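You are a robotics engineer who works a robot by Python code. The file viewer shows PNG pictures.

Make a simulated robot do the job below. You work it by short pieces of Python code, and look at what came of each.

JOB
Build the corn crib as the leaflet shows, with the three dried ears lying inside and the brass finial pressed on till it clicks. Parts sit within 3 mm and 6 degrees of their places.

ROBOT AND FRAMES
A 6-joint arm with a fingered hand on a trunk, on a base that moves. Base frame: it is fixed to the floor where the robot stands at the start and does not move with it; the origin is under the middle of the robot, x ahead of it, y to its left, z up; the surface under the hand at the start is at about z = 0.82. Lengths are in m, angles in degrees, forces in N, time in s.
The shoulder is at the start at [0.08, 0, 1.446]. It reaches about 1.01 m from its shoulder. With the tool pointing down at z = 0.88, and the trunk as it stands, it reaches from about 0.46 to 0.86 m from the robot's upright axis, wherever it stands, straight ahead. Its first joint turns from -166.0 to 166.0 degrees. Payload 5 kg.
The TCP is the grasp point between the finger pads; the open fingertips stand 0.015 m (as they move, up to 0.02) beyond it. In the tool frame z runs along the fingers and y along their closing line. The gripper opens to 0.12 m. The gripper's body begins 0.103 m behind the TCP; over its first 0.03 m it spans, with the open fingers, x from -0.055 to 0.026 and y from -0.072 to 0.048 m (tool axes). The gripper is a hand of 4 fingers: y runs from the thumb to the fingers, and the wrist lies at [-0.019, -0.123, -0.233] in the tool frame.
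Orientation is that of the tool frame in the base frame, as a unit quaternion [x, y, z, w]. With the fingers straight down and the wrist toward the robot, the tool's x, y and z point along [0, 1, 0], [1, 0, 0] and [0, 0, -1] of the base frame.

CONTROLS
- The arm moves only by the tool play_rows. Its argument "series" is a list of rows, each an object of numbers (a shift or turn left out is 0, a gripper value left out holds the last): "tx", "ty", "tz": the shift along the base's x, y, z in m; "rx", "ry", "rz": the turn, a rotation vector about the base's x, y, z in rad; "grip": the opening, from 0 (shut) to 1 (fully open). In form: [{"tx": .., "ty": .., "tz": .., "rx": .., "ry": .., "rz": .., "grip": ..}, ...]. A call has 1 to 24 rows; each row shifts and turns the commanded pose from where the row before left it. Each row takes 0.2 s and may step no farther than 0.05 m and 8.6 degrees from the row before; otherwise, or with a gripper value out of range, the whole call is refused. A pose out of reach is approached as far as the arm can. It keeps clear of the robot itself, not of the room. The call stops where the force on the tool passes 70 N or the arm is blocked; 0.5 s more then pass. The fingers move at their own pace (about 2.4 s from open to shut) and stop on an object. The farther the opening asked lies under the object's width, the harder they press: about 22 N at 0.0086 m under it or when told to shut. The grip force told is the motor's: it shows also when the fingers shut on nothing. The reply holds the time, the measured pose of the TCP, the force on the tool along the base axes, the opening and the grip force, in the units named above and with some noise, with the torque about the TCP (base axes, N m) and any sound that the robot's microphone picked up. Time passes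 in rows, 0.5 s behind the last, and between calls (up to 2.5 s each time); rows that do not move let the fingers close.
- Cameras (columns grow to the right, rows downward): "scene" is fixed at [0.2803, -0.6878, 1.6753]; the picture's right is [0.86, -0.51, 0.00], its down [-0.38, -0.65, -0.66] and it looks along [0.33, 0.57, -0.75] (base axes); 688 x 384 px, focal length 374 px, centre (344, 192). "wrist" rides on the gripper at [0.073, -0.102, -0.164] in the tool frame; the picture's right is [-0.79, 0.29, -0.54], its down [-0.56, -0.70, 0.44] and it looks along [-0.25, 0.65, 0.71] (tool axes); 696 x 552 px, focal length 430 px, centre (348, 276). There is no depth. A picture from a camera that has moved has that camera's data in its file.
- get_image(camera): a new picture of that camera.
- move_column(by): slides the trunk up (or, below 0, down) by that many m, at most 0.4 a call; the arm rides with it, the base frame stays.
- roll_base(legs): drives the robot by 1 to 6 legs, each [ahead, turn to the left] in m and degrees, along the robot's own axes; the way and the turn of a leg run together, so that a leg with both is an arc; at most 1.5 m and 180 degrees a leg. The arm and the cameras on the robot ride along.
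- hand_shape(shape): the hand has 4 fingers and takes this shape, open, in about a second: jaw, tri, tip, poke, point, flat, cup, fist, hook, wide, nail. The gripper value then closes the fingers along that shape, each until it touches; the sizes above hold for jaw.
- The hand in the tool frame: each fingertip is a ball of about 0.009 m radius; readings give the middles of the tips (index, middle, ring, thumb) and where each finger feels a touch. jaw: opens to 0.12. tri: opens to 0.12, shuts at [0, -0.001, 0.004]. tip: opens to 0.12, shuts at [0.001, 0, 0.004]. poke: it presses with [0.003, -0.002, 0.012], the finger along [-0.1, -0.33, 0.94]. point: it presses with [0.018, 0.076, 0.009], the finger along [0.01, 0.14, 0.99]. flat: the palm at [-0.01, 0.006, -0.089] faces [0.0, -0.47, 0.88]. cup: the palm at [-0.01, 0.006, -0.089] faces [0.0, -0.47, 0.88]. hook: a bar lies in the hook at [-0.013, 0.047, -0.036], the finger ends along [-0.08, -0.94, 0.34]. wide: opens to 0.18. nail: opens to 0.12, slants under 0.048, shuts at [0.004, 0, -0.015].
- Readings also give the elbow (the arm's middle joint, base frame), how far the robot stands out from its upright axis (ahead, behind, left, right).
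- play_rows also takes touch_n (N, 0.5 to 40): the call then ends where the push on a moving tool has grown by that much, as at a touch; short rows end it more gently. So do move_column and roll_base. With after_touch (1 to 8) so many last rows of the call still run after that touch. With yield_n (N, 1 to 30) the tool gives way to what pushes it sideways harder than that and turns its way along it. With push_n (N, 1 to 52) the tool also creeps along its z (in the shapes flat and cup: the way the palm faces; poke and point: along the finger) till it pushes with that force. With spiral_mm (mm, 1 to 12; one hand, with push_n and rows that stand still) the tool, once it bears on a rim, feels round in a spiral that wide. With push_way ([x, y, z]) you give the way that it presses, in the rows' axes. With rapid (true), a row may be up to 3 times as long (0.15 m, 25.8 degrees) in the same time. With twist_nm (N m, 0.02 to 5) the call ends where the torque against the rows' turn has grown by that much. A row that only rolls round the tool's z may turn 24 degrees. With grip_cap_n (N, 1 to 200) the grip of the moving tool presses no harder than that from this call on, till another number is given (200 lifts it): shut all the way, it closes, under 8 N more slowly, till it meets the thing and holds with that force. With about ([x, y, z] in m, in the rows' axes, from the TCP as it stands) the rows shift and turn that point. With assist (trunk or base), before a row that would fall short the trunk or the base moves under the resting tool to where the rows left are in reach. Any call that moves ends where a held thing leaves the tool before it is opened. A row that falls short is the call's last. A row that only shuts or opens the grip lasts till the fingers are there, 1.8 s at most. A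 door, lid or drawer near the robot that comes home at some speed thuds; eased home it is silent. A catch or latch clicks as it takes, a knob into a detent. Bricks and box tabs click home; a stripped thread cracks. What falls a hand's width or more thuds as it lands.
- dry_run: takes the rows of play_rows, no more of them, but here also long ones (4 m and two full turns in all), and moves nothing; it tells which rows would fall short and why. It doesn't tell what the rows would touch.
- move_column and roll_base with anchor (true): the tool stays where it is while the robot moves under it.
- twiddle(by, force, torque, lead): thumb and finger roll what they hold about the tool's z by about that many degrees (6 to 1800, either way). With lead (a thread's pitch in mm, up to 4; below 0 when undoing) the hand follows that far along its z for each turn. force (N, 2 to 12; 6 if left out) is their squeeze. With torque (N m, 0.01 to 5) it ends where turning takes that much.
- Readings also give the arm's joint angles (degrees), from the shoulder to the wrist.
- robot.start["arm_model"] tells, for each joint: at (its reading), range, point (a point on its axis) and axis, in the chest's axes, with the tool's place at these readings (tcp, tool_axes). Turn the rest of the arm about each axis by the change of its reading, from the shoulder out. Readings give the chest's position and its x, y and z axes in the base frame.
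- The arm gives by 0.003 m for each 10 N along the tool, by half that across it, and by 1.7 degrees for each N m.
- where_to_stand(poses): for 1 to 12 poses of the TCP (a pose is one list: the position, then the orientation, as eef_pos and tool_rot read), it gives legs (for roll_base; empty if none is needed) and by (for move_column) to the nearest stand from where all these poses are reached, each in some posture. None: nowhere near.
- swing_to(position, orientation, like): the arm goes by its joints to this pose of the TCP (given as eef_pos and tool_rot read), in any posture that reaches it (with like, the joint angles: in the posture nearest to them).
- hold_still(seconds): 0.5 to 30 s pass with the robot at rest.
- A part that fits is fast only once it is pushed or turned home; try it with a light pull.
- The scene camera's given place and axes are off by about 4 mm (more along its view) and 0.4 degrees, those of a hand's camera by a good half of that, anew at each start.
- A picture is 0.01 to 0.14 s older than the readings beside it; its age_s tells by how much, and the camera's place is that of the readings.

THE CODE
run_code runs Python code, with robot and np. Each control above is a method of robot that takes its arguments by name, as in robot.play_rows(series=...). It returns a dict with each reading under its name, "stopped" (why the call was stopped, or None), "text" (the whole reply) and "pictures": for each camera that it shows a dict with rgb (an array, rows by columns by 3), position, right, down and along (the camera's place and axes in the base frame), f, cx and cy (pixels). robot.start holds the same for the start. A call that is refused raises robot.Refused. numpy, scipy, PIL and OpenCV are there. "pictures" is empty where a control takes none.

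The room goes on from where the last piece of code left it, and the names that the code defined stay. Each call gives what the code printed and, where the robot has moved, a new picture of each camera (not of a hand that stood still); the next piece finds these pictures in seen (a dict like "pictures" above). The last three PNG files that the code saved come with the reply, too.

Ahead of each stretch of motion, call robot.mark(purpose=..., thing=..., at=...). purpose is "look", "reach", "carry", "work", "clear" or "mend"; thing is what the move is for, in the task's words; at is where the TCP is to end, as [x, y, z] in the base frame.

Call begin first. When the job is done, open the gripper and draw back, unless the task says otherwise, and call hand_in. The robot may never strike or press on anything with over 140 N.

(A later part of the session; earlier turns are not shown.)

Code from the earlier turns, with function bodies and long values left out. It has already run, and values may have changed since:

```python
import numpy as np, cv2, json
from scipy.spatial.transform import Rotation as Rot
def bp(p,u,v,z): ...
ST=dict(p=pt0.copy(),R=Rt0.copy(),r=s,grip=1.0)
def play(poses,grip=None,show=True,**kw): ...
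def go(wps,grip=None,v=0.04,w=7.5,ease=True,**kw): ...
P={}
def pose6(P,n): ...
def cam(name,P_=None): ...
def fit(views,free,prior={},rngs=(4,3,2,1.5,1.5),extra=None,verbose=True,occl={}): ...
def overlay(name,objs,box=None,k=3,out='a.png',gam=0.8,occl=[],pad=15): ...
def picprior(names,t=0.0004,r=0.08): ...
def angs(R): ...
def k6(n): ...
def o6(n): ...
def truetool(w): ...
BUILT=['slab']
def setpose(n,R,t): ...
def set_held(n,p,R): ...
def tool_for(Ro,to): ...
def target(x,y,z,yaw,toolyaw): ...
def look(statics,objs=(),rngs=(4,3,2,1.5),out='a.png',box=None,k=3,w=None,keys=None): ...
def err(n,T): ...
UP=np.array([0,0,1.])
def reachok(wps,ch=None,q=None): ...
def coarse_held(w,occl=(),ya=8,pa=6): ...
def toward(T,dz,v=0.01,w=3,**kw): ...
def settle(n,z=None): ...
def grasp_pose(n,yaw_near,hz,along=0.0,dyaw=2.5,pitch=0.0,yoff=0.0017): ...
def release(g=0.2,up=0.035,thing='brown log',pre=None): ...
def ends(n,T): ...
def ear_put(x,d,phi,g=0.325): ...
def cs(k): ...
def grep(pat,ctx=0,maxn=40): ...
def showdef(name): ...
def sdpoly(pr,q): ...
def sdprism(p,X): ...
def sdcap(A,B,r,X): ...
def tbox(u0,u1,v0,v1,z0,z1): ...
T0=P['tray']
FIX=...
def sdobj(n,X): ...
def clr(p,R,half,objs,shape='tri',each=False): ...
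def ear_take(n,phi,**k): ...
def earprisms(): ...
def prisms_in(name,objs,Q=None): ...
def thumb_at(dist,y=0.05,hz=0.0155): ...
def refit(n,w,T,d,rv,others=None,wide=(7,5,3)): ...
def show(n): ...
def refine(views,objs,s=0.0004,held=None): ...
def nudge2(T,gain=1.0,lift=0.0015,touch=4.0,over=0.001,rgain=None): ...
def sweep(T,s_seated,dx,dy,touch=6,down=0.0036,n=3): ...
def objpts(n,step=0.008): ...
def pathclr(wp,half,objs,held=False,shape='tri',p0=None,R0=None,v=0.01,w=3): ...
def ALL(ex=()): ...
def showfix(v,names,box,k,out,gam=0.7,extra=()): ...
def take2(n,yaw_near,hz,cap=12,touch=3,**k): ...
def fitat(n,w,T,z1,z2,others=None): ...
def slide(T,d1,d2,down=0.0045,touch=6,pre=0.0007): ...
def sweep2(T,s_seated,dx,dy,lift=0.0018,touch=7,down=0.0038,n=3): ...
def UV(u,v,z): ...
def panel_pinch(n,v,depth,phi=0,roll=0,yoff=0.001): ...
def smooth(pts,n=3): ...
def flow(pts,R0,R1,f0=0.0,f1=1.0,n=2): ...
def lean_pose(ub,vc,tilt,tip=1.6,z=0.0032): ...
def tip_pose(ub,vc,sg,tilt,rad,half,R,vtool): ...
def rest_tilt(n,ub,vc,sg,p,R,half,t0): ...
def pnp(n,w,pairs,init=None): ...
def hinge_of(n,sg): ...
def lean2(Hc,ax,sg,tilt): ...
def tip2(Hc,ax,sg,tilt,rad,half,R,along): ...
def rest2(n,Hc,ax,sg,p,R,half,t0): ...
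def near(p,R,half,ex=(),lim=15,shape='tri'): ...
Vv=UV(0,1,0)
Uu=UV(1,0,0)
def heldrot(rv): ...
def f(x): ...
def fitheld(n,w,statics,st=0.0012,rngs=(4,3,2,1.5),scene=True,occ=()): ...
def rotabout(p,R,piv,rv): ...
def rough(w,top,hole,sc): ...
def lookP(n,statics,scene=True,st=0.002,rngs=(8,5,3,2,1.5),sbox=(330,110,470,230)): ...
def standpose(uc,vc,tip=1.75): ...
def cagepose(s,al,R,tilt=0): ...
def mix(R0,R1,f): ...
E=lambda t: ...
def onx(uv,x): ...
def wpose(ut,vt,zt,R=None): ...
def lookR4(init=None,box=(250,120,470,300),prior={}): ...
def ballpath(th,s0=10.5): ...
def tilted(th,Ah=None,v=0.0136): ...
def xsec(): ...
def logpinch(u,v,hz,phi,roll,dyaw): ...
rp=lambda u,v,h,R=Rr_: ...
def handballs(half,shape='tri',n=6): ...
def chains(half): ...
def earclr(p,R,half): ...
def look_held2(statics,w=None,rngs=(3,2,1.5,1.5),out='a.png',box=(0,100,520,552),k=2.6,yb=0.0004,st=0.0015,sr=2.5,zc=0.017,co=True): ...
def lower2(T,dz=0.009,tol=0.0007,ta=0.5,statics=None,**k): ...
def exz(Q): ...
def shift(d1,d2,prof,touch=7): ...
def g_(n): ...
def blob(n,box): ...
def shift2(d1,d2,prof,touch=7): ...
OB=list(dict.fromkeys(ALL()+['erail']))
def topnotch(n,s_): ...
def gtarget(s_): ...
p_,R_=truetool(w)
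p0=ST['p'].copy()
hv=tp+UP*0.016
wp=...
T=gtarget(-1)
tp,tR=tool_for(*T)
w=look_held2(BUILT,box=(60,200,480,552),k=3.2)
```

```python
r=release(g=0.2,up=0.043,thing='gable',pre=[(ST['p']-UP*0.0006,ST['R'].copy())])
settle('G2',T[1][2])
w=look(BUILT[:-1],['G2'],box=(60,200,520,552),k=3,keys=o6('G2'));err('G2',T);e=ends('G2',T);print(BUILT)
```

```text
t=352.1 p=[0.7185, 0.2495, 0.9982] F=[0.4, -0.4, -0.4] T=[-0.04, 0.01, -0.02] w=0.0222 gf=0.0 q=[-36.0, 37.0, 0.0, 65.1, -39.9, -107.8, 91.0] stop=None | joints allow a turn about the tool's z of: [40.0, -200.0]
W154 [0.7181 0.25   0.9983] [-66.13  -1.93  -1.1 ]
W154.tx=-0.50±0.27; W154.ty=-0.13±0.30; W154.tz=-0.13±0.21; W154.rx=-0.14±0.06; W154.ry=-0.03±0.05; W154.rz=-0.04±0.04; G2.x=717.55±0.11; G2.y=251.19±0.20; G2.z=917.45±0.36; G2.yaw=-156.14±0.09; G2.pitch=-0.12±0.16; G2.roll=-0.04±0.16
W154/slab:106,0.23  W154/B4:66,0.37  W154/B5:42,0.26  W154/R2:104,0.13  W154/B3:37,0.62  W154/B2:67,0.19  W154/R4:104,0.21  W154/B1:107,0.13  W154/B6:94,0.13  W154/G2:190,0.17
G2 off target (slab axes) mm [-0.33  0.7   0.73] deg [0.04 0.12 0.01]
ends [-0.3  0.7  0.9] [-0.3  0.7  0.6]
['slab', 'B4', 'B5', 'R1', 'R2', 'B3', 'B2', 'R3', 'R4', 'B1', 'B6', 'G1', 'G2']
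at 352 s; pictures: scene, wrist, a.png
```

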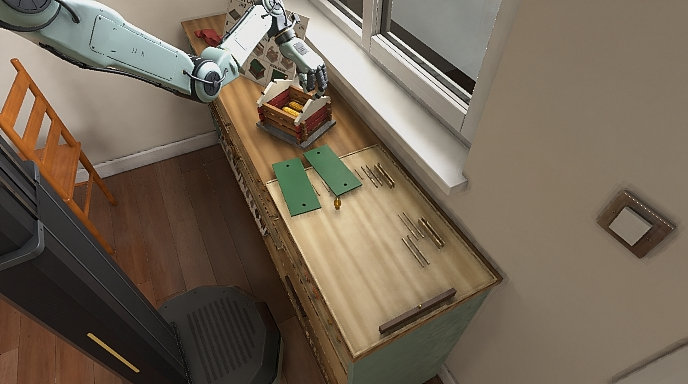

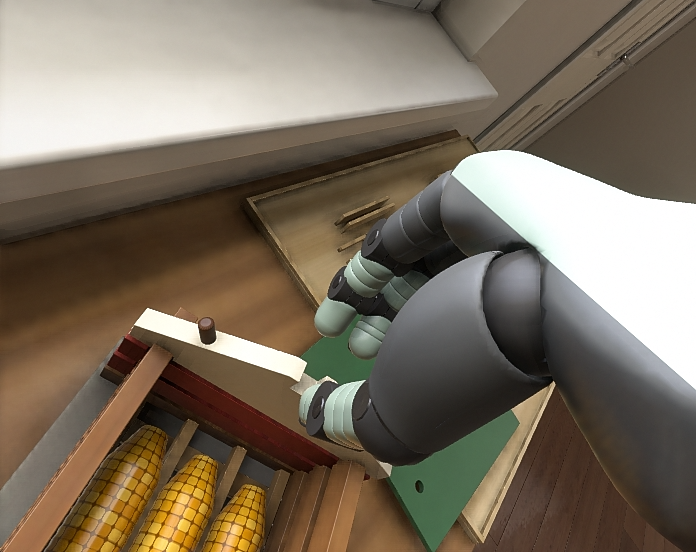

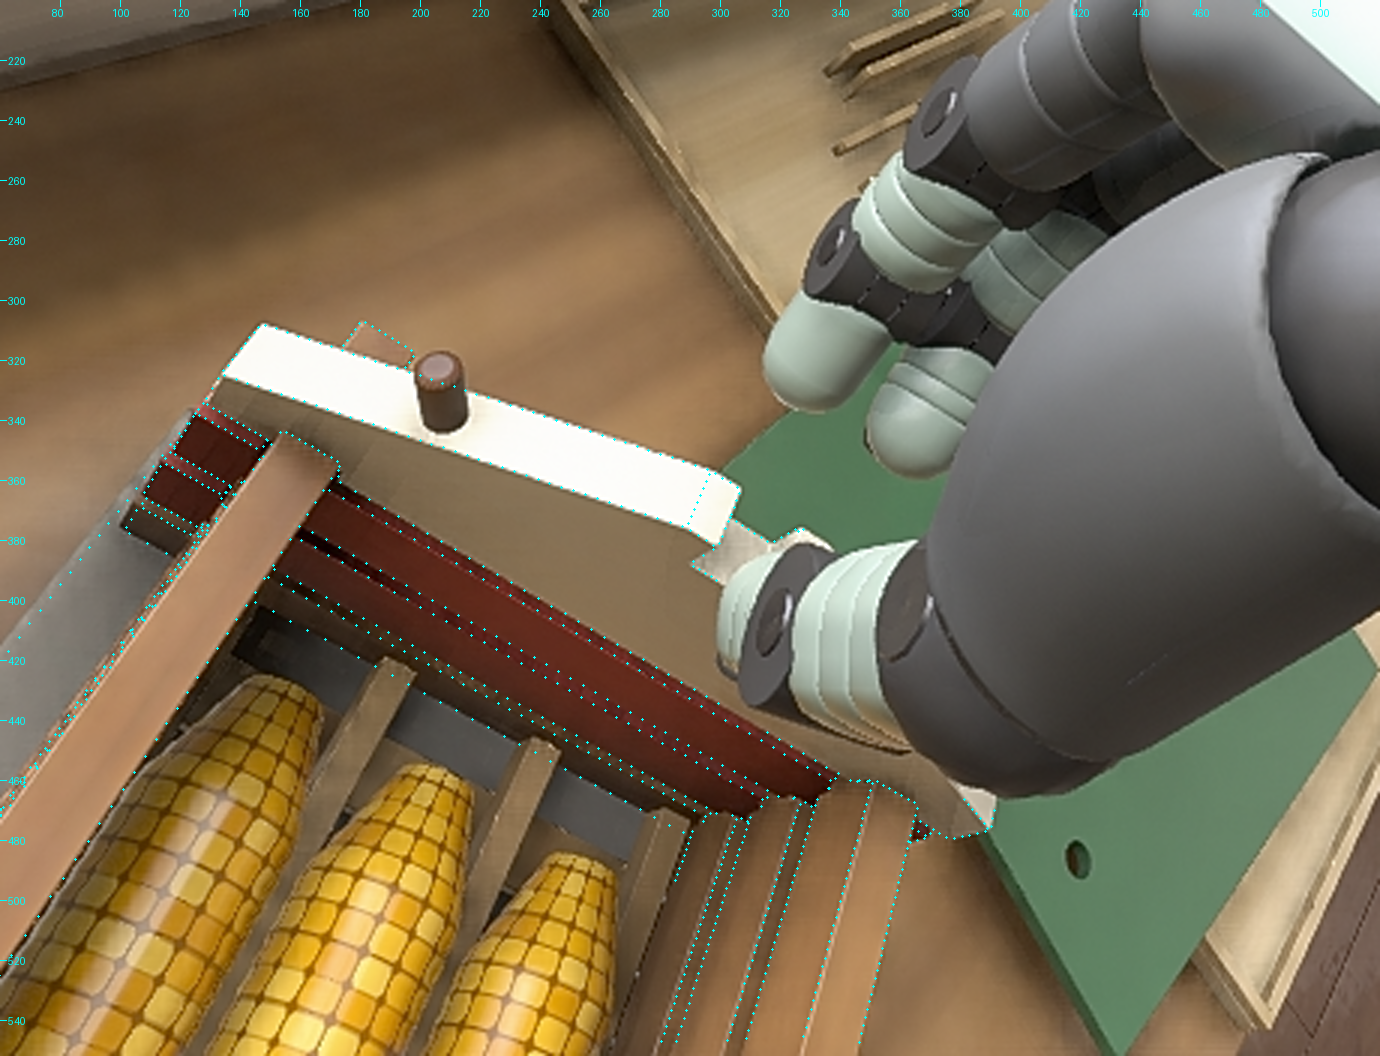

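```python
settle('G2',T[1][2]+0.0003);P['G1.z']=P['G2.z']
P.setdefault('RG.z',T0);P.setdefault('RG.pitch',0.);P.setdefault('RG.roll',0.)
print(pose6(P,'RG')[1])
gp,gR=grasp_pose('RG',-93,0.0195,dyaw=1.0,pitch=1.0,yoff=0.0005);p0=ST['p'].copy();hv=gp+UP*0.04
wp=flow([p0,np.r_[0.715,0.18,0.998],np.r_[0.66,-0.15,0.96],np.r_[hv[0]+0.003,hv[1]+0.035,0.925],hv],ST['R'],gR,0.15,0.9)
ok=reachok(wp+[(gp,gR)]);o=pathclr(wp,20,OB);print(near(gp,gR,21,lim=25))
if ok and min(v[0] for v in o.values())>8:
    robot.mark(purpose='reach',thing='ridge beam',at=gp.tolist());go(wp,grip=0.2)
    b4=[P['RG.'+k] for k in('x','y','yaw')]
    w=look([],['RG'],box=(0,100,620,552),k=2.2);print(w,b4,[P['RG.'+k] for k in('x','y','yaw')])
```

```text
[ 0.6252 -0.4575  0.8283]
ik err 0.0 qmin [ -33.   14.   53.  -41. -108.   60.] qmax [ 36.  33.  96. -31. -65.  87.] end [ 36.  30.  53. -32. -65.  65.]
hand {'G2': (10.2, 0.01), 'RG': (14.9, 1.0)}
{'RG': 4.7, 'floor': 3.6, 'table': 7.9, 'rim': -0.8}
t=356.6 p=[0.6239, -0.4593, 0.8862] F=[-0.6, 0.7, 0.0] T=[-0.07, 0.01, 0.01] w=0.0222 gf=0.1 q=[36.8, 28.7, 0.0, 62.0, -30.4, -71.1, 60.3] stop=None | joints allow a turn about the tool's z of: [40.0, -110.0]
W155 [ 0.6235 -0.459   0.8866] [-92.22   1.22   0.13]
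W155.tx=-0.08±0.71; W155.ty=0.07±0.74; W155.tz=0.11±0.62; W155.rx=0.02±0.14; W155.ry=0.03±0.13; W155.rz=-0.00±0.15; RG.x=624.18±1.00; RG.y=-457.10±0.98; RG.yaw=-3.03±0.17
W155/RG:128,0.14
W155 [0.6251874461790976, -0.45749592067512507, -3.09511464015152] [0.624179145003372, -0.4571014088591123, -3.027637664194355]
at 357 s; pictures: scene, wrist, a.png
```

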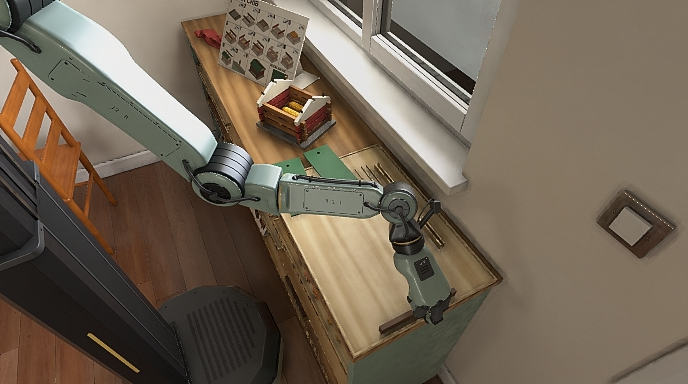

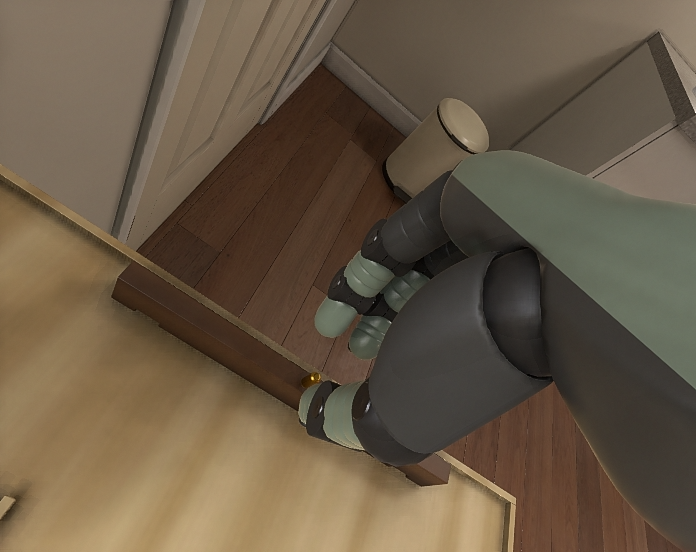

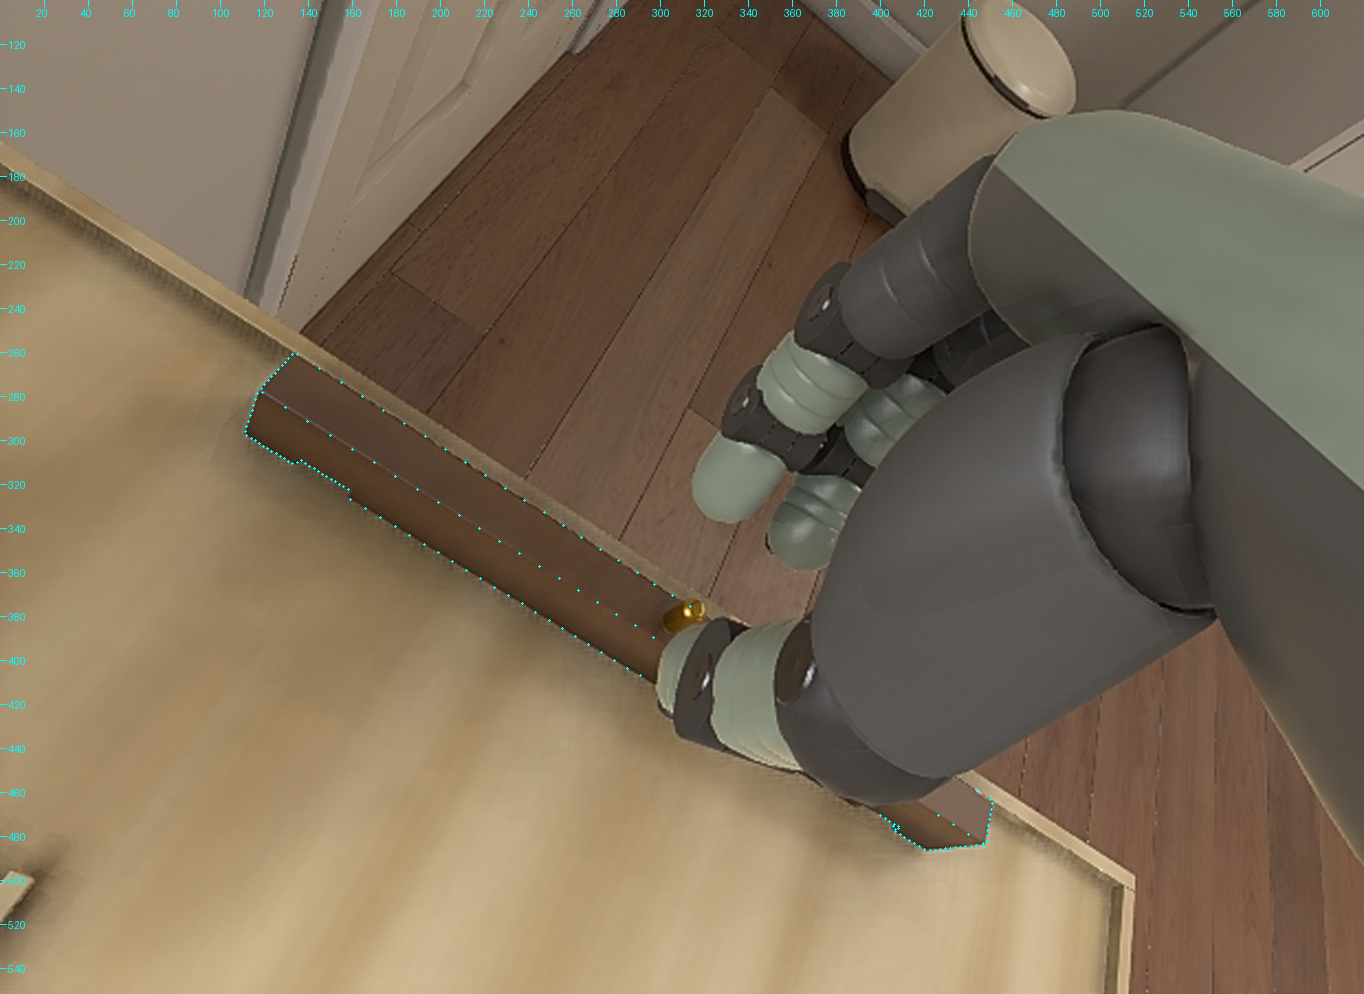

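```python
print([ (np.round(a[0],4).tolist(),a[1],a[2]) for a in FIX['rim']])
showdef('showfix')
for hz in(0.0195,0.021,0.022):
    gp,gR=grasp_pose('RG',-93,hz,dyaw=1.0,pitch=1.0,yoff=0.0005);print(hz,near(gp,gR,21,lim=9),near(gp,gR,19,lim=9))
c=cam(w)
for z in(0.833,0.835,0.837): print(z,[ (np.array([Uu@bp(c,u,v,z),Vv@bp(c,u,v,z)])).round(4) for u,v in((20,177),(200,293.5),(490,483))],Vv@pose6(P,'RG')[1])
```

```text
[([[0.875, 0.833], [0.466, 0.833], [0.466, 0.8], [0.875, 0.8]], 0.1295, 0.1346), ([[0.875, 0.833], [0.869, 0.833], [0.869, 0.8], [0.875, 0.8]], -0.445, 0.132), ([[0.472, 0.833], [0.466, 0.833], [0.466, 0.8], [0.472, 0.8]], -0.445, 0.132), ([[0.875, 0.833], [0.466, 0.833], [0.466, 0.8], [0.875, 0.8]], -0.445, -0.439)]
# showfix code109 def showfix(v,names,box,k,out,gam=0.7,extra=()):
    c=cam(v);L=[]
    for n in names:
        for A,B in edges_of(FIX[n] if n in FIX else OBJ[n](P)):
            X=np.linspace(A,B,max(2,int(np.linalg.norm(B-A)/0.004)));d=(X-c['position'])@c['along'];X=X[d>0.03]
            if len(X): L+=list(proj(c,X))
    I=zoom(PICS[v],box,k,None,gam=gam,step=20);D=ImageDraw.Draw(I)
    for u,v_ in L: a,b=(u-box[0])*k,(v_-box[1])*k;D.rectangle([a-0.5,b-0.5,a+0.5,b+0.5],fill=(0,255,255))
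    I.save(out)

0.0195 {'RG': 4.7, 'floor': 3.6, 'table': 7.9, 'rim': -0.8} {'RG': 2.7, 'floor': 3.5, 'table': 7.8, 'rim': -0.7}
0.021 {'RG': 4.7, 'floor': 5.1, 'rim': 0.7} {'RG': 2.7, 'floor': 5.0, 'rim': 0.8}
0.022 {'RG': 4.7, 'floor': 6.1, 'rim': 1.7} {'RG': 2.7, 'floor': 6.0, 'rim': 1.8}
0.833 [array([ 0.8204, -0.4446]), array([ 0.7179, -0.4446]), array([ 0.4909, -0.4433])] -0.42414679424460117
0.835 [array([ 0.8195, -0.4435]), array([ 0.7179, -0.4435]), array([ 0.4929, -0.4422])] -0.42414679424460117
0.837 [array([ 0.8185, -0.4424]), array([ 0.7179, -0.4424]), array([ 0.495 , -0.4411])] -0.42414679424460117
at 357 s; pictures: none, as the robot has not moved
```

```python
w=take2('RG',-93,0.0218,cap=13,dyaw=1.0,pitch=1.0,yoff=0.0005)
fit({w:['RG']},o6('RG'),{'RG.z':(T0,0.0005)},rngs=(4,3,2,1.5));ST['p'],ST['R']=truetool(w);set_held('RG',ST['p'],ST['R']);overlay(w,['RG'],box=(60,180,520,552),k=2.8)
def gpt(n,x,y,z):
    R,t=pose6(P,n);Rs,ts=pose6(P,'slab');return (t+R@np.array([x,y,z])-ts)@Rs
def rtarget():
    a,b=gpt('G1',0,0,P['gnz']),gpt('G2',0,0,P['gnz']);m=(a+b)/2;d=a-b;ang=np.degrees(np.arctan2(d[1],d[0]));print('ridge notches',a*1000,b*1000,round(ang,2))
    return target(m[0],m[1],m[2]-P['nd'],ang,24)
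T=rtarget();tp,tR=tool_for(*T);print(tp,angs(tR))
p0=ST['p'].copy();hv=tp+UP*0.024
wp=[(p0+UP*0.012,ST['R'])]+flow([p0+UP*0.012,p0+[0,0.01,0.07],np.r_[0.635,-0.25,0.97],np.r_[0.66,0.10,1.015],np.r_[hv[0]-0.003,hv[1]-0.03,1.015],hv],ST['R'],tR,0.1,0.8)
print(reachok(wp+[(tp,tR)]));o=pathclr(wp,15,[n for n in OB if n!='RG'],held=True);print(near(tp,tR,21,ex=['RG'],lim=40))
```

```text
t=358.6 p=[0.6269, -0.4568, 0.8522] F=[0.4, 0.5, 0.0] T=[-0.04, -0.04, -0.03] w=0.0222 gf=0.0 q=[36.5, 29.9, 0.0, 53.9, -32.1, -65.3, 64.5] stop=None | joints allow a turn about the tool's z of: [30.0, -100.0]
t=359.7 p=[0.6269, -0.4568, 0.8522] F=[-0.1, -0.2, 0.5] T=[-0.03, 0.0, -0.03] w=0.0075 gf=12.7 q=[36.5, 29.9, 0.0, 54.0, -32.1, -65.3, 64.5] stop=None | mean force: [-0.12, 0.38, 0.35] ; touch: [[0.0108, 0.0036, 0.0044], [-0.0108, 0.0031, 0.0051], -, [-0.0005, -0.0079, 0.0043]] ; joints allow a turn about the tool's z of: [30.0, -100.0]
W156 [ 0.6266 -0.4571  0.8526] [-92.19   1.04   0.07]
in hand [-2.4478  0.4903 24.2966] [  0.84  -0.05 178.96]
RG.x=625.28±0.14; RG.y=-456.50±0.36; RG.z=828.54±0.47; RG.yaw=-2.41±0.25; RG.pitch=0.99±0.41; RG.roll=2.45±0.61
W156/RG:89,0.40
in hand [-1.3685 -0.1553 24.0972] [   0.24   -1.05 -178.59]
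ridge notches [  0.0148  84.2756 122.6741] [ -1.0613 -85.007  122.6741] 89.64
[0.6825 0.3293 0.9811] [24.1  -1.42  1.04]
ik err 0.0 qmin [-31.   4.  57. -32. -84.  -9.] qmax [ 36.  29. 117.   8. -68.  63.] end [-31.  18.  93.  -4. -73.   7.]
True
hand {'floor': (18.0, 0.0), 'table': (22.3, 0.0), 'rim': (14.0, 0.0)}
held {'G1': (10.2, 1.0), 'G2': (10.2, 1.0), 'floor': (8.0, 0.0), 'table': (12.4, 0.0), 'rim': (10.9, 0.0)}
{}
at 360 s; pictures: scene, wrist, a.png
```

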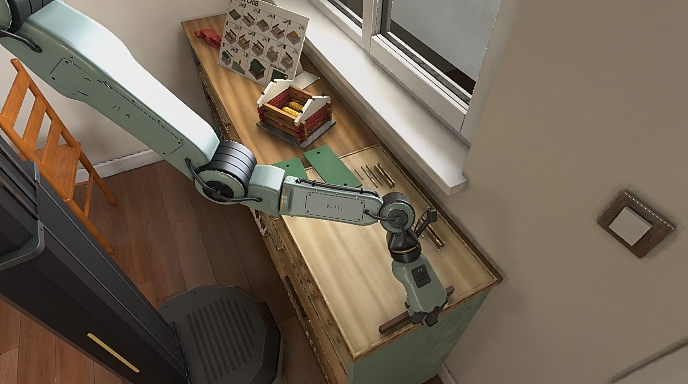

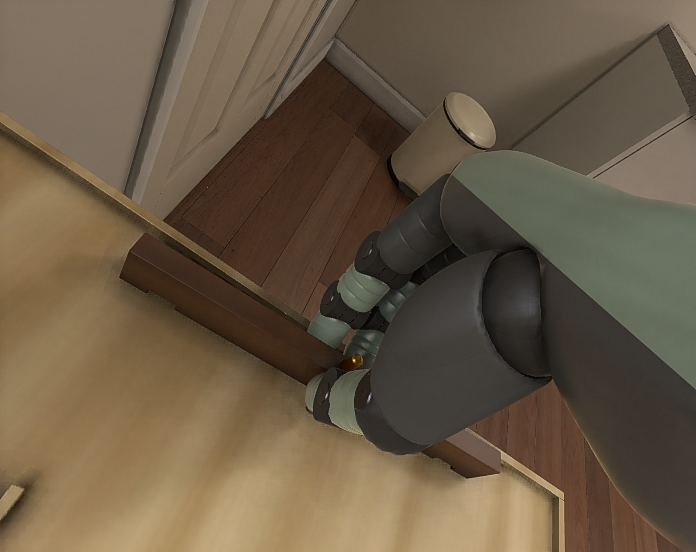

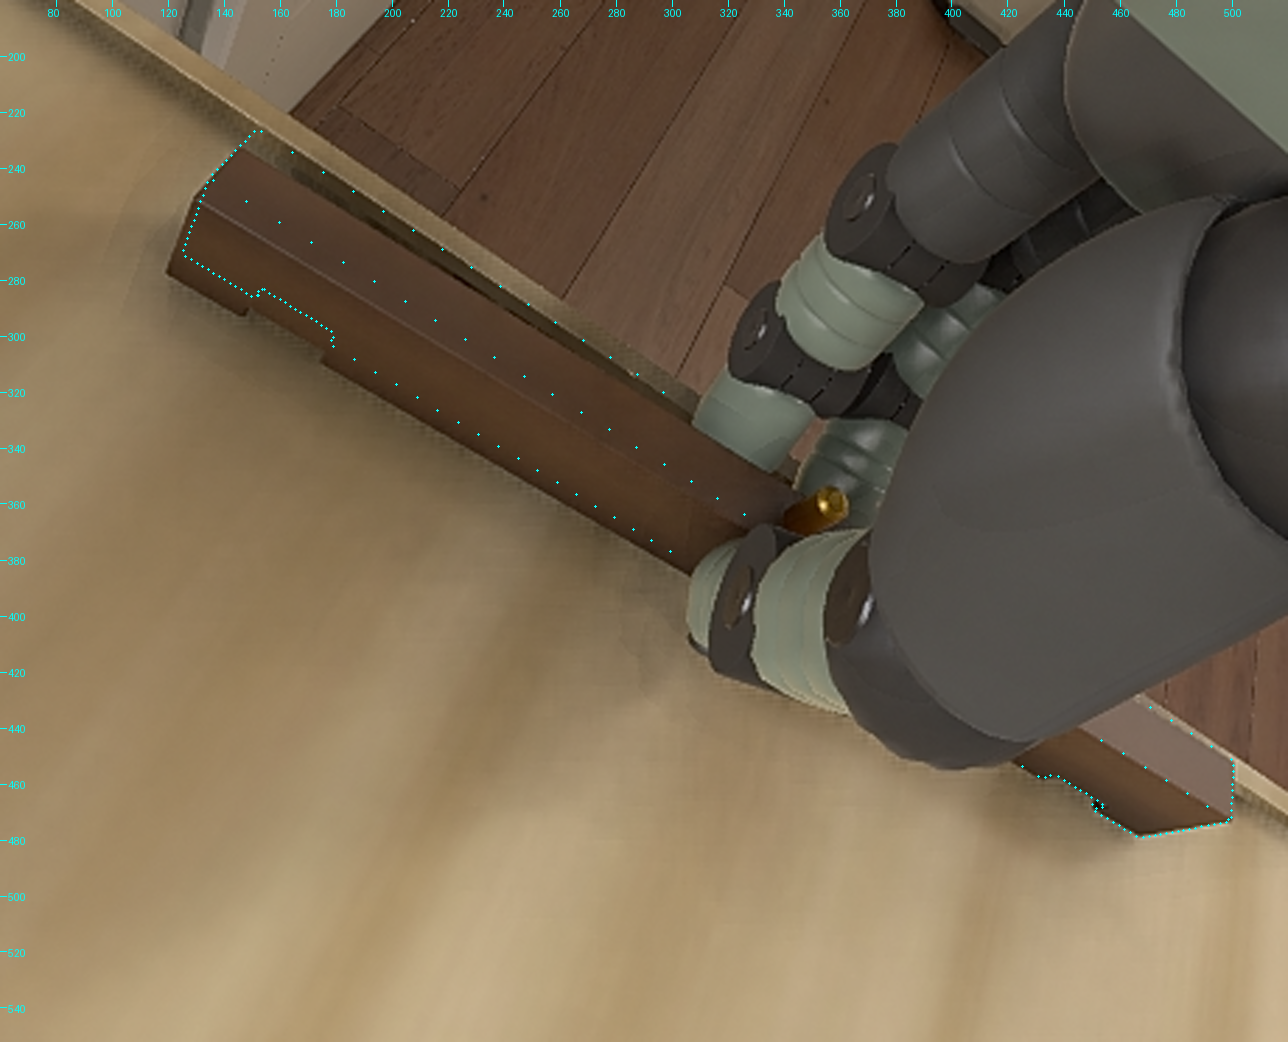

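```python
p_,R_=truetool(w);setpose('RG',R_@Rot.from_euler('ZYX',[-1.0,0,179],degrees=True).as_matrix(),p_+R_@np.array([-0.0015,-0.0025,0.0243]));set_held('RG',p_,R_)
coarse_held(w)
fit({w:['RG']},o6('RG'),{'RG.z':(T0,0.0005)},rngs=(3,2,1.5));ST['p'],ST['R']=truetool(w);set_held('RG',ST['p'],ST['R']);overlay(w,['RG'],box=(60,180,520,552),k=2.8);print(ST['r']['fingertips'])
```

```text
in hand [-1.5 -2.5 24.3] [ -1.   0. 179.]
coarse (np.float64(0.0), np.float64(-1.0), 0, 0.001) 6.74
in hand [-1.8453 -1.5    24.2708] [ -1.    -1.   179.02]
RG.x=625.25±0.10; RG.y=-454.41±0.18; RG.z=828.73±0.37; RG.yaw=-1.12±0.16; RG.pitch=0.97±0.31; RG.roll=2.44±0.32
W156/RG:148,0.16
in hand [-1.485  -2.2477 23.9481] [  -1.05   -1.05 -178.6 ]
[[0.0124, 0.0108, 0.0052], [-0.0106, 0.0122, 0.0052], [-0.0334, -0.0082, -0.0662], [-0.0006, -0.0165, 0.0033]]
at 360 s; pictures: a.png
```

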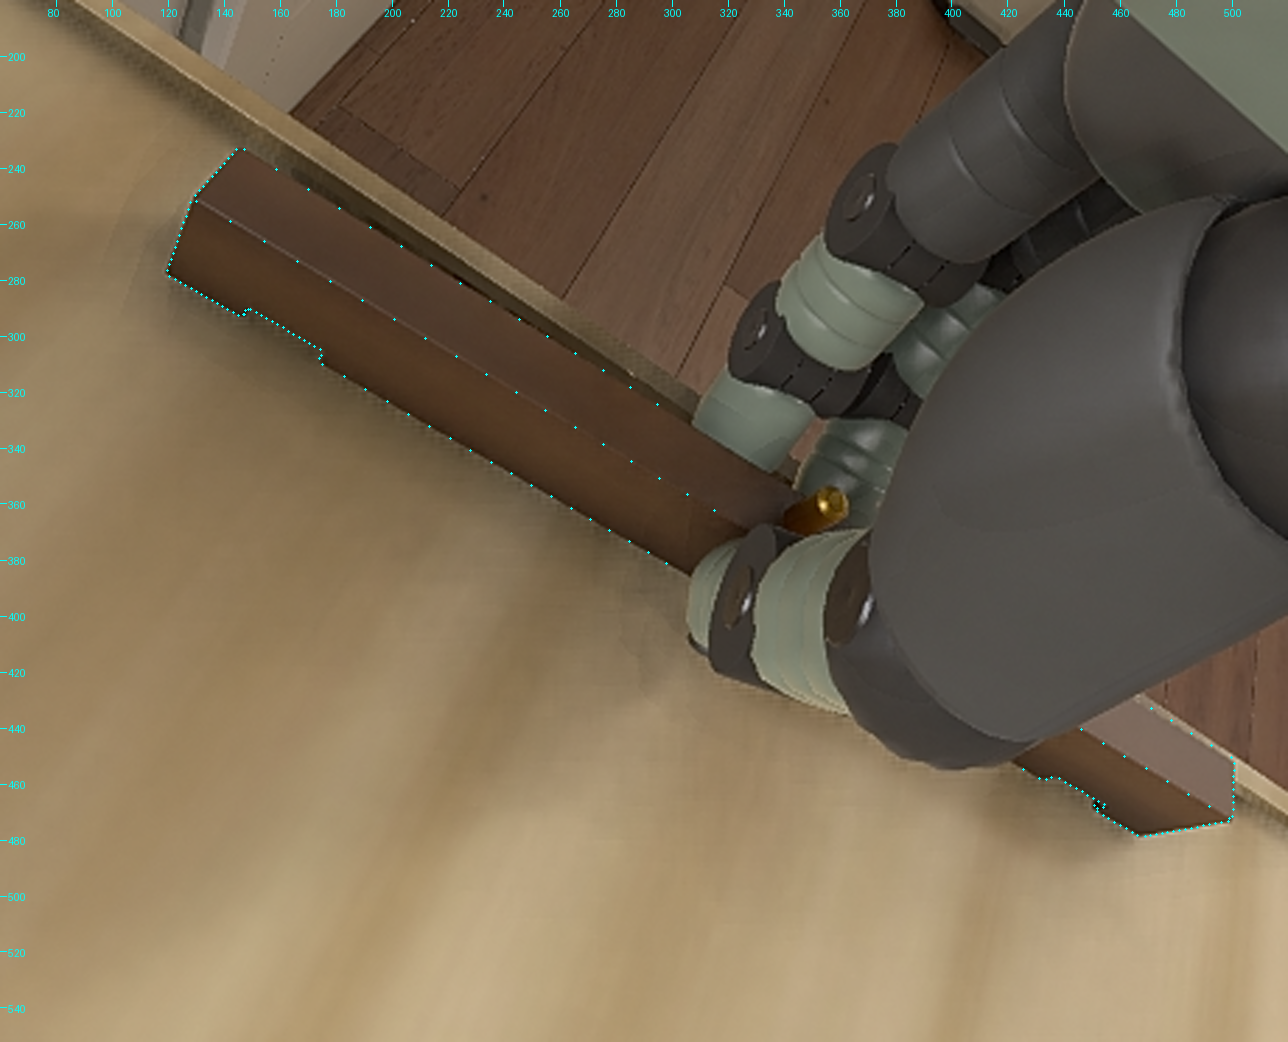

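```python
T=rtarget();tp,tR=tool_for(*T);print(tp,angs(tR))
p0=ST['p'].copy();hv=tp+UP*0.022
wp=[(p0+UP*0.012,ST['R'])]+flow([p0+UP*0.012,p0+[0,0.01,0.07],np.r_[0.635,-0.25,0.97],np.r_[0.66,0.10,1.015],np.r_[hv[0]-0.003,hv[1]-0.03,1.015],hv],ST['R'],tR,0.1,0.8)
ok=reachok(wp+[(tp,tR)]);o=pathclr(wp,15,[n for n in OB if n!='RG'],held=True)
if ok:
    robot.mark(purpose='carry',thing='ridge beam',at=tp.tolist());go(wp,v=0.035,w=6)
    w=look_held2(BUILT,box=(0,150,560,552),k=2.4);err('RG',T);e=ends('RG',T)
```

```text
ridge notches [  0.0148  84.2756 122.6741] [ -1.0613 -85.007  122.6741] 89.64
[0.6845 0.3302 0.981 ] [22.8  -1.38  1.08]
ik err 0.0 qmin [-31.   4.  57. -32. -84.  -7.] qmax [ 36.  29. 118.   7. -68.  63.] end [-31.  19.  93.  -5. -73.   9.]
hand {'floor': (18.0, 0.0), 'table': (22.4, 0.0), 'rim': (14.1, 0.0)}
held {'G1': (8.2, 1.0), 'G2': (8.2, 1.0), 'floor': (8.3, 0.0), 'table': (12.6, 0.0), 'rim': (11.0, 0.0)}
t=363.0 p=[0.6445, -0.0946, 0.9896] F=[0.3, 0.0, 0.0] T=[-0.04, 0.0, -0.04] w=0.0031 gf=13.5 q=[8.9, 3.0, 0.0, 116.0, -10.7, -83.2, 17.4] stop=None | touch: [[0.0119, 0.0042, 0.0064], [-0.0107, 0.005, 0.0037], -, [0.0014, -0.007, 0.0037]] ; joints allow a turn about the tool's z of: [70.0, -110.0]
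t=366.4 p=[0.6859, 0.3302, 1.0002] F=[-0.7, 0.4, -0.3] T=[0.02, 0.0, -0.01] w=0.0034 gf=13.2 q=[-31.3, 19.1, 0.0, 95.3, -4.6, -76.0, 8.4] stop=None | touch: [[0.0127, 0.0041, 0.0059], [-0.0105, 0.0047, 0.0036], -, [0.001, -0.0074, 0.0036]] ; joints allow a turn about the tool's z of: [120.0, -120.0]
W157 [0.6851 0.3313 1.0009] [22.79 -1.73  1.02]
coarse (np.float64(-2.5), np.float64(-1.0), 0, 0.001) 8.46
in hand [-1.9205 -1.166  23.9192] [  -3.55   -2.05 -178.58]
W157.tx=-1.15±0.16; W157.ty=-0.21±0.15; W157.tz=1.11±0.09; W157.rx=-0.11±0.03; W157.ry=0.01±0.03; W157.rz=-0.05±0.03; RG.x=685.10±0.18; RG.y=330.43±0.17; RG.z=974.74±0.40; RG.yaw=115.75±0.18; RG.pitch=1.65±0.32; RG.roll=0.31±0.28
W157/slab:161,0.28  W157/B5:67,0.18  W157/R1:97,0.86  W157/R2:53,0.18  W157/B2:72,0.24  W157/R3:47,0.25  W157/R4:46,0.37  W157/B1:142,0.33  W157/B6:64,0.36  W157/G1:239,0.36  W157/G2:110,0.26  W157/RG:144,0.11
in hand [-1.7203 -1.2811 24.7486] [  -3.04   -2.51 -178.  ]
pinch in part [ 0.8 -0.3 20.6]
RG off target (slab axes) mm [ 2.38  0.94 17.73] deg [-1.65  0.29  1.89]
ends [-0.4  0.9 15.3] [ 5.2  1.  20.2]
at 366 s; pictures: scene, wrist, a.png
```

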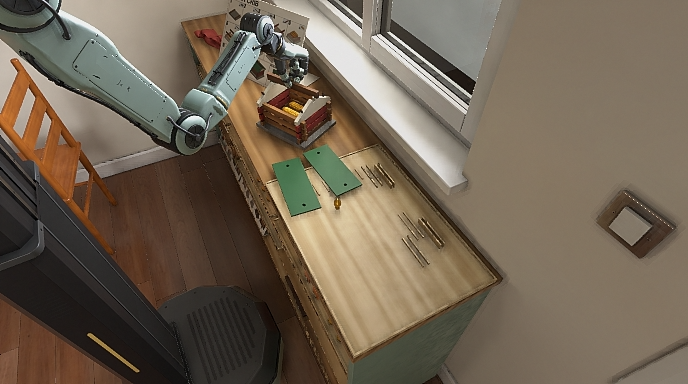

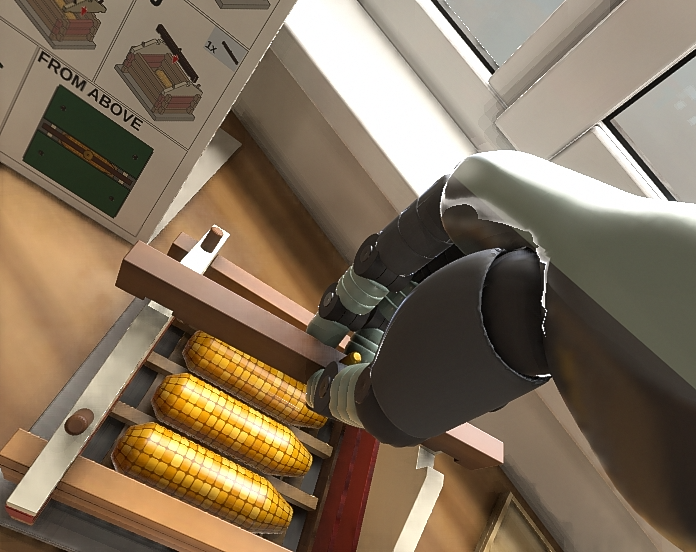

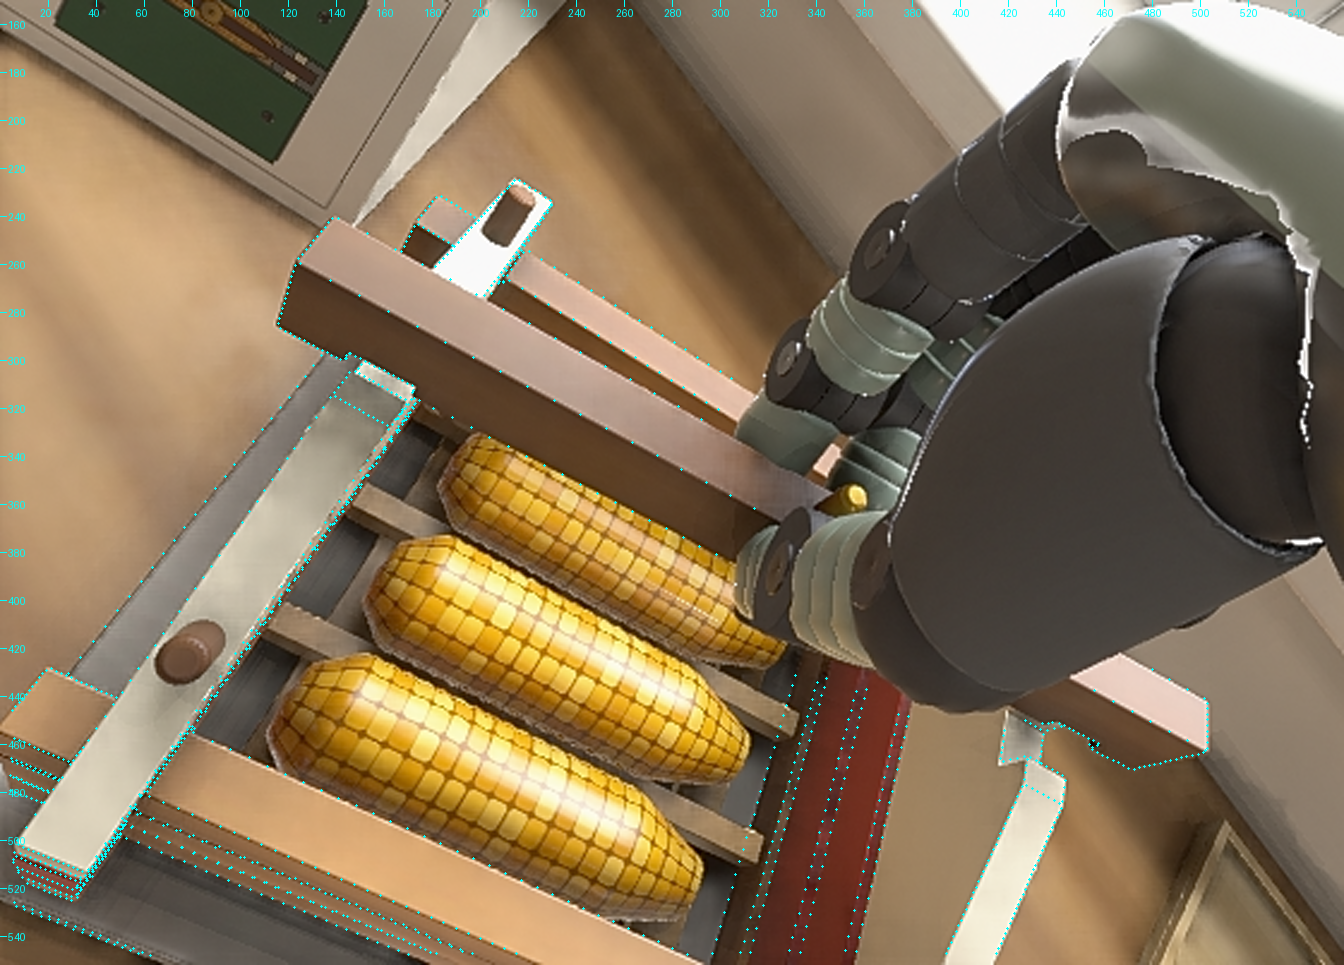

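```python
def refG(V,occl,ns=('G1','G2'),s=0.0004):
    fr=[n+k for n in ns for k in('.x','.y','.yaw','.roll','.z')]
    pr={k:((P[k],0.3) if k.endswith('yaw') else (0,0.8) if k.endswith('roll') else (P[k],s)) for k in fr}
    fit(V,sum([k6(v) for v in V],[])+fr,{**picprior(list(V),0.001,0.15),**pr},rngs=(2,1.5,1.5),occl=occl,verbose=False)
    for n in ns: print(n,(gpt(n,0,0,0)*1000).round(2),(gpt(n,0,0,P['gnz'])*1000).round(2),round(P[n+'.yaw']-P['slab.yaw'],2),round(P[n+'.roll'],2))
refG({w:BUILT,'W154':BUILT,'W149':BUILT[:-1]},{w:['RG']})
w=look_held2(BUILT,w=w,co=False,out=None);T=rtarget();err('RG',T);e=ends('RG',T)
toward(T,0.0158)
w=look_held2(BUILT,box=(60,180,520,552),k=2.9);err('RG',T);e=ends('RG',T)
```

```text
G1 [-0.04 84.11 78.58] [ -0.04  84.08 122.49] -180.03 -0.04
G2 [ -1.18 -85.19  78.9 ] [ -1.18 -85.28 122.81] -180.29 -0.12
W157.tx=-0.45±0.16; W157.ty=0.22±0.15; W157.tz=1.02±0.09; W157.rx=-0.01±0.03; W157.ry=-0.08±0.03; W157.rz=-0.07±0.03; RG.x=685.28±0.17; RG.y=330.21±0.17; RG.z=974.81±0.40; RG.yaw=115.81±0.19; RG.pitch=1.67±0.33; RG.roll=0.34±0.28
W157/slab:163,0.34  W157/B5:68,0.21  W157/R1:90,0.49  W157/R2:53,0.34  W157/B2:71,0.29  W157/R3:32,0.79  W157/R4:46,0.43  W157/B1:155,0.34  W157/B6:64,0.29  W157/G1:239,0.32  W157/G2:111,0.18  W157/RG:144,0.12
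in hand [-1.6879 -1.2423 24.8529] [  -2.98   -2.61 -177.94]
pinch in part [ 0.7 -0.2 20.7]
ridge notches [ -0.0401  84.0845 122.4893] [ -1.1765 -85.2838 122.8057] 89.62
RG off target (slab axes) mm [ 2.54  0.9  17.83] deg [-1.67  0.33  1.97]
ends [-0.4  0.8 15.4] [ 5.5  1.  20.3]
t=367.0 p=[0.6829, 0.3281, 0.999] F=[0.4, 0.1, -0.1] T=[0.04, -0.01, 0.0] w=0.0034 gf=13.2 q=[-30.9, 18.3, 0.0, 96.1, -4.2, -75.7, 10.0] stop=None | touch: [[0.012, 0.0031, 0.0066], [-0.0116, 0.0052, 0.0042], -, [0.0014, -0.0069, 0.004]] ; joints allow a turn about the tool's z of: [130.0, -130.0]
W158 [0.6825 0.3283 0.9996] [21.27 -1.87  2.54]
coarse (np.float64(0.0), np.float64(0.0), 0, 0) 9.3
in hand [-1.6879 -1.2423 24.8529] [  -2.98   -2.61 -177.94]
W158.tx=-0.03±0.15; W158.ty=0.11±0.15; W158.tz=1.40±0.09; W158.rx=0.03±0.03; W158.ry=-0.04±0.03; W158.rz=-0.00±0.03; RG.x=683.26±0.18; RG.y=327.79±0.18; RG.z=973.59±0.40; RG.yaw=114.15±0.19; RG.pitch=0.38±0.33; RG.roll=0.04±0.28
W158/slab:167,0.28  W158/B5:68,0.24  W158/R1:91,0.94  W158/R2:50,0.26  W158/B2:75,0.33  W158/R3:52,0.52  W158/R4:42,0.30  W158/B1:148,0.29  W158/B6:65,0.20  W158/G1:242,0.28  W158/G2:106,0.20  W158/RG:144,0.16
in hand [-1.6896 -1.2383 24.833 ] [  -2.86   -2.86 -177.96]
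pinch in part [ 0.6 -0.3 20.7]
RG off target (slab axes) mm [-0.3  -0.48 16.62] deg [-0.38  0.04  0.31]
ends [-0.8 -0.5 16.1] [ 0.2 -0.5 17.2]
at 367 s; pictures: scene, wrist, a.png
```

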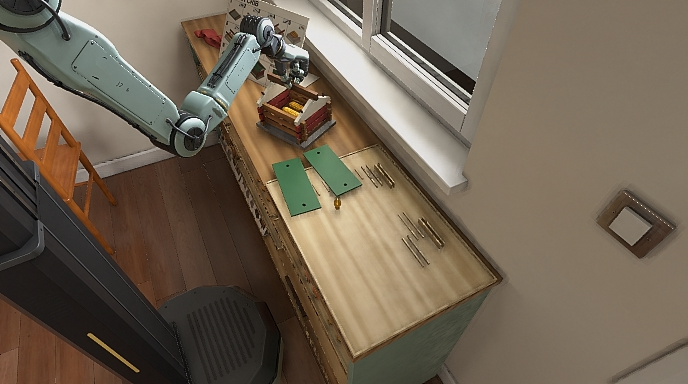

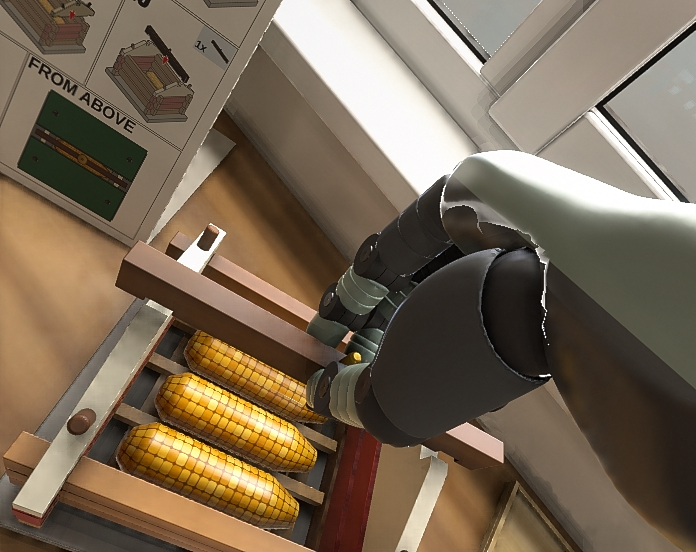

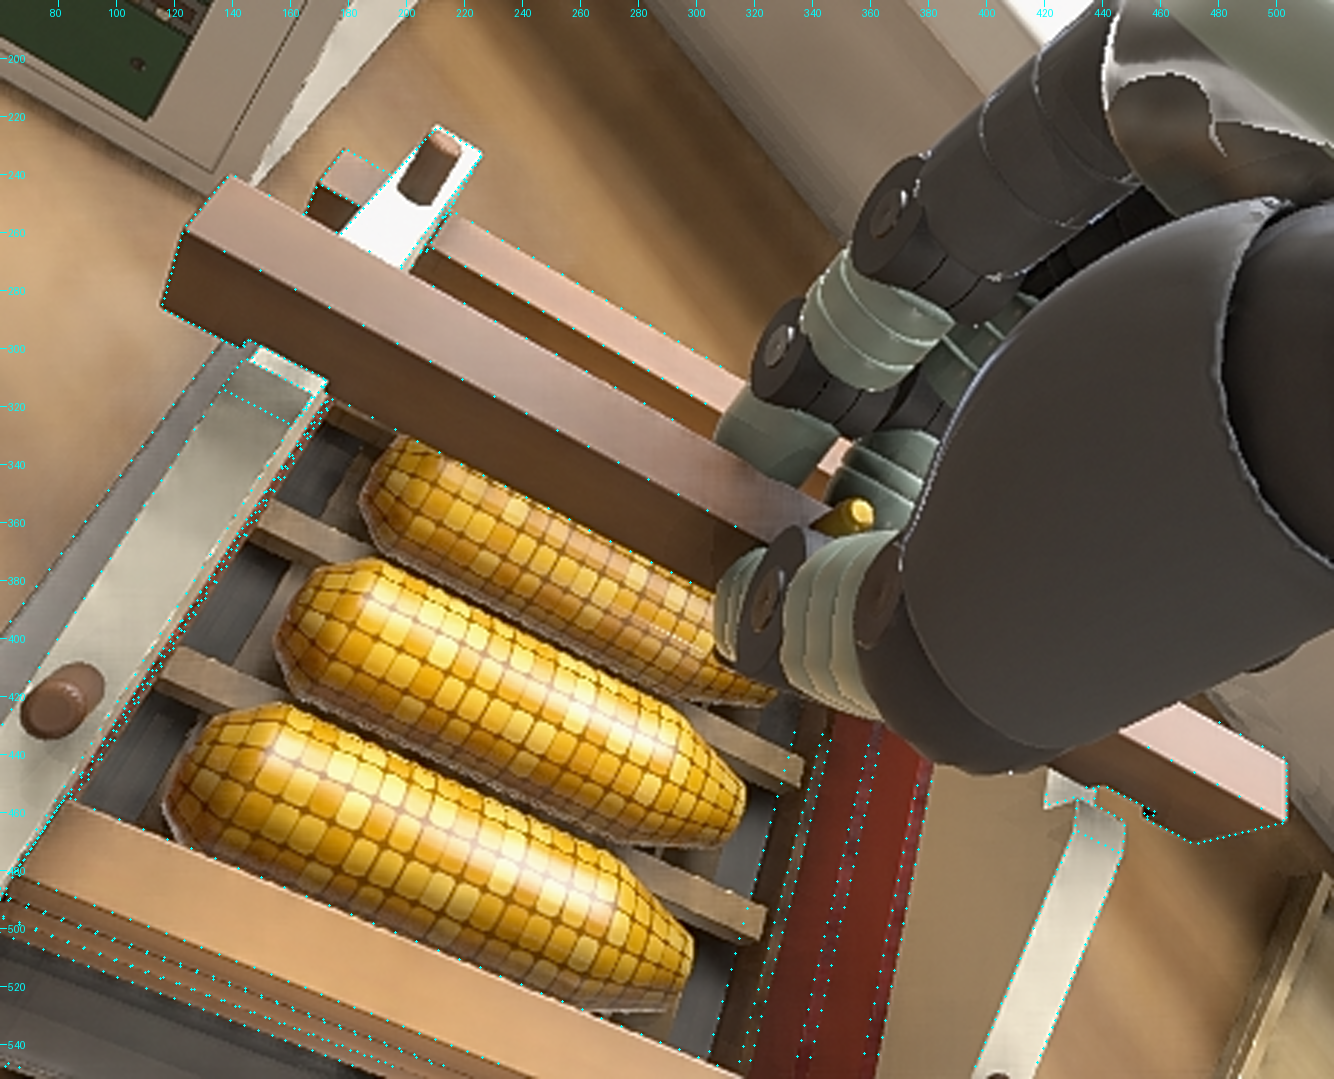

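```python
tp,tR=tool_for(*T);r=play([(tp+UP*z,tR) for z in(0.0155,0.0135,0.0110,0.008,0.005,0.0025,0.0005,-0.0012)],touch_n=2.5)
w=look_held2(BUILT,box=(60,180,520,552),k=2.9);err('RG',T);e=ends('RG',T)
```

```text
t=368.5 p=[0.6825, 0.327, 0.993] F=[0.1, 0.5, 0.0] T=[-0.03, 0.0, 0.01] w=0.0031 gf=12.8 q=[-31.0, 18.2, 0.0, 95.5, -4.2, -75.3, 10.7] stop=stopped in row 5: the force on the tool changed by as much as was asked; the commanded pose now lies on the row's line, as far along as the tool got | touch: [[0.0126, 0.0041, 0.0063], [-0.0118, 0.0046, 0.0043], -, [0.0007, -0.0071, 0.0038]] ; joints allow a turn about the tool's z of: [130.0, -130.0] ; stopped in row 5: the force on the tool changed by as much as was asked; the commanded pose now lies on the row's line, as far along as the tool got
W159 [0.6822 0.3281 0.9937] [20.7  -1.61  2.88]
coarse (np.float64(0.0), np.float64(-2.0), 0, 0) 9.01
in hand [-2.3982 -1.2383 24.7616] [  -2.86   -4.86 -177.86]
W159.tx=-0.17±0.16; W159.ty=-0.91±0.15; W159.tz=0.36±0.09; W159.rx=0.02±0.03; W159.ry=-0.10±0.03; W159.rz=-0.05±0.03; RG.x=682.47±0.17; RG.y=328.04±0.21; RG.z=969.03±0.40; RG.yaw=113.32±0.21; RG.pitch=2.46±0.37; RG.roll=0.14±0.28
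W159/slab:165,0.32  W159/B5:67,0.15  W159/R1:85,0.87  W159/R2:48,0.28  W159/B2:76,0.38  W159/R3:51,0.46  W159/R4:37,0.33  W159/B1:151,0.31  W159/B6:74,0.24  W159/G1:248,0.30  W159/G2:106,0.24  W159/RG:136,0.18
in hand [-2.2948 -1.2568 24.539 ] [  -2.6    -5.31 -178.17]
pinch in part [ 0.4 -0.4 20.5]
RG off target (slab axes) mm [-0.91  0.07 12.05] deg [-2.46  0.17 -0.52]
ends [-0.1 -0.   8.4] [-1.7  0.2 15.7]
at 368 s; pictures: scene, wrist, a.png
```

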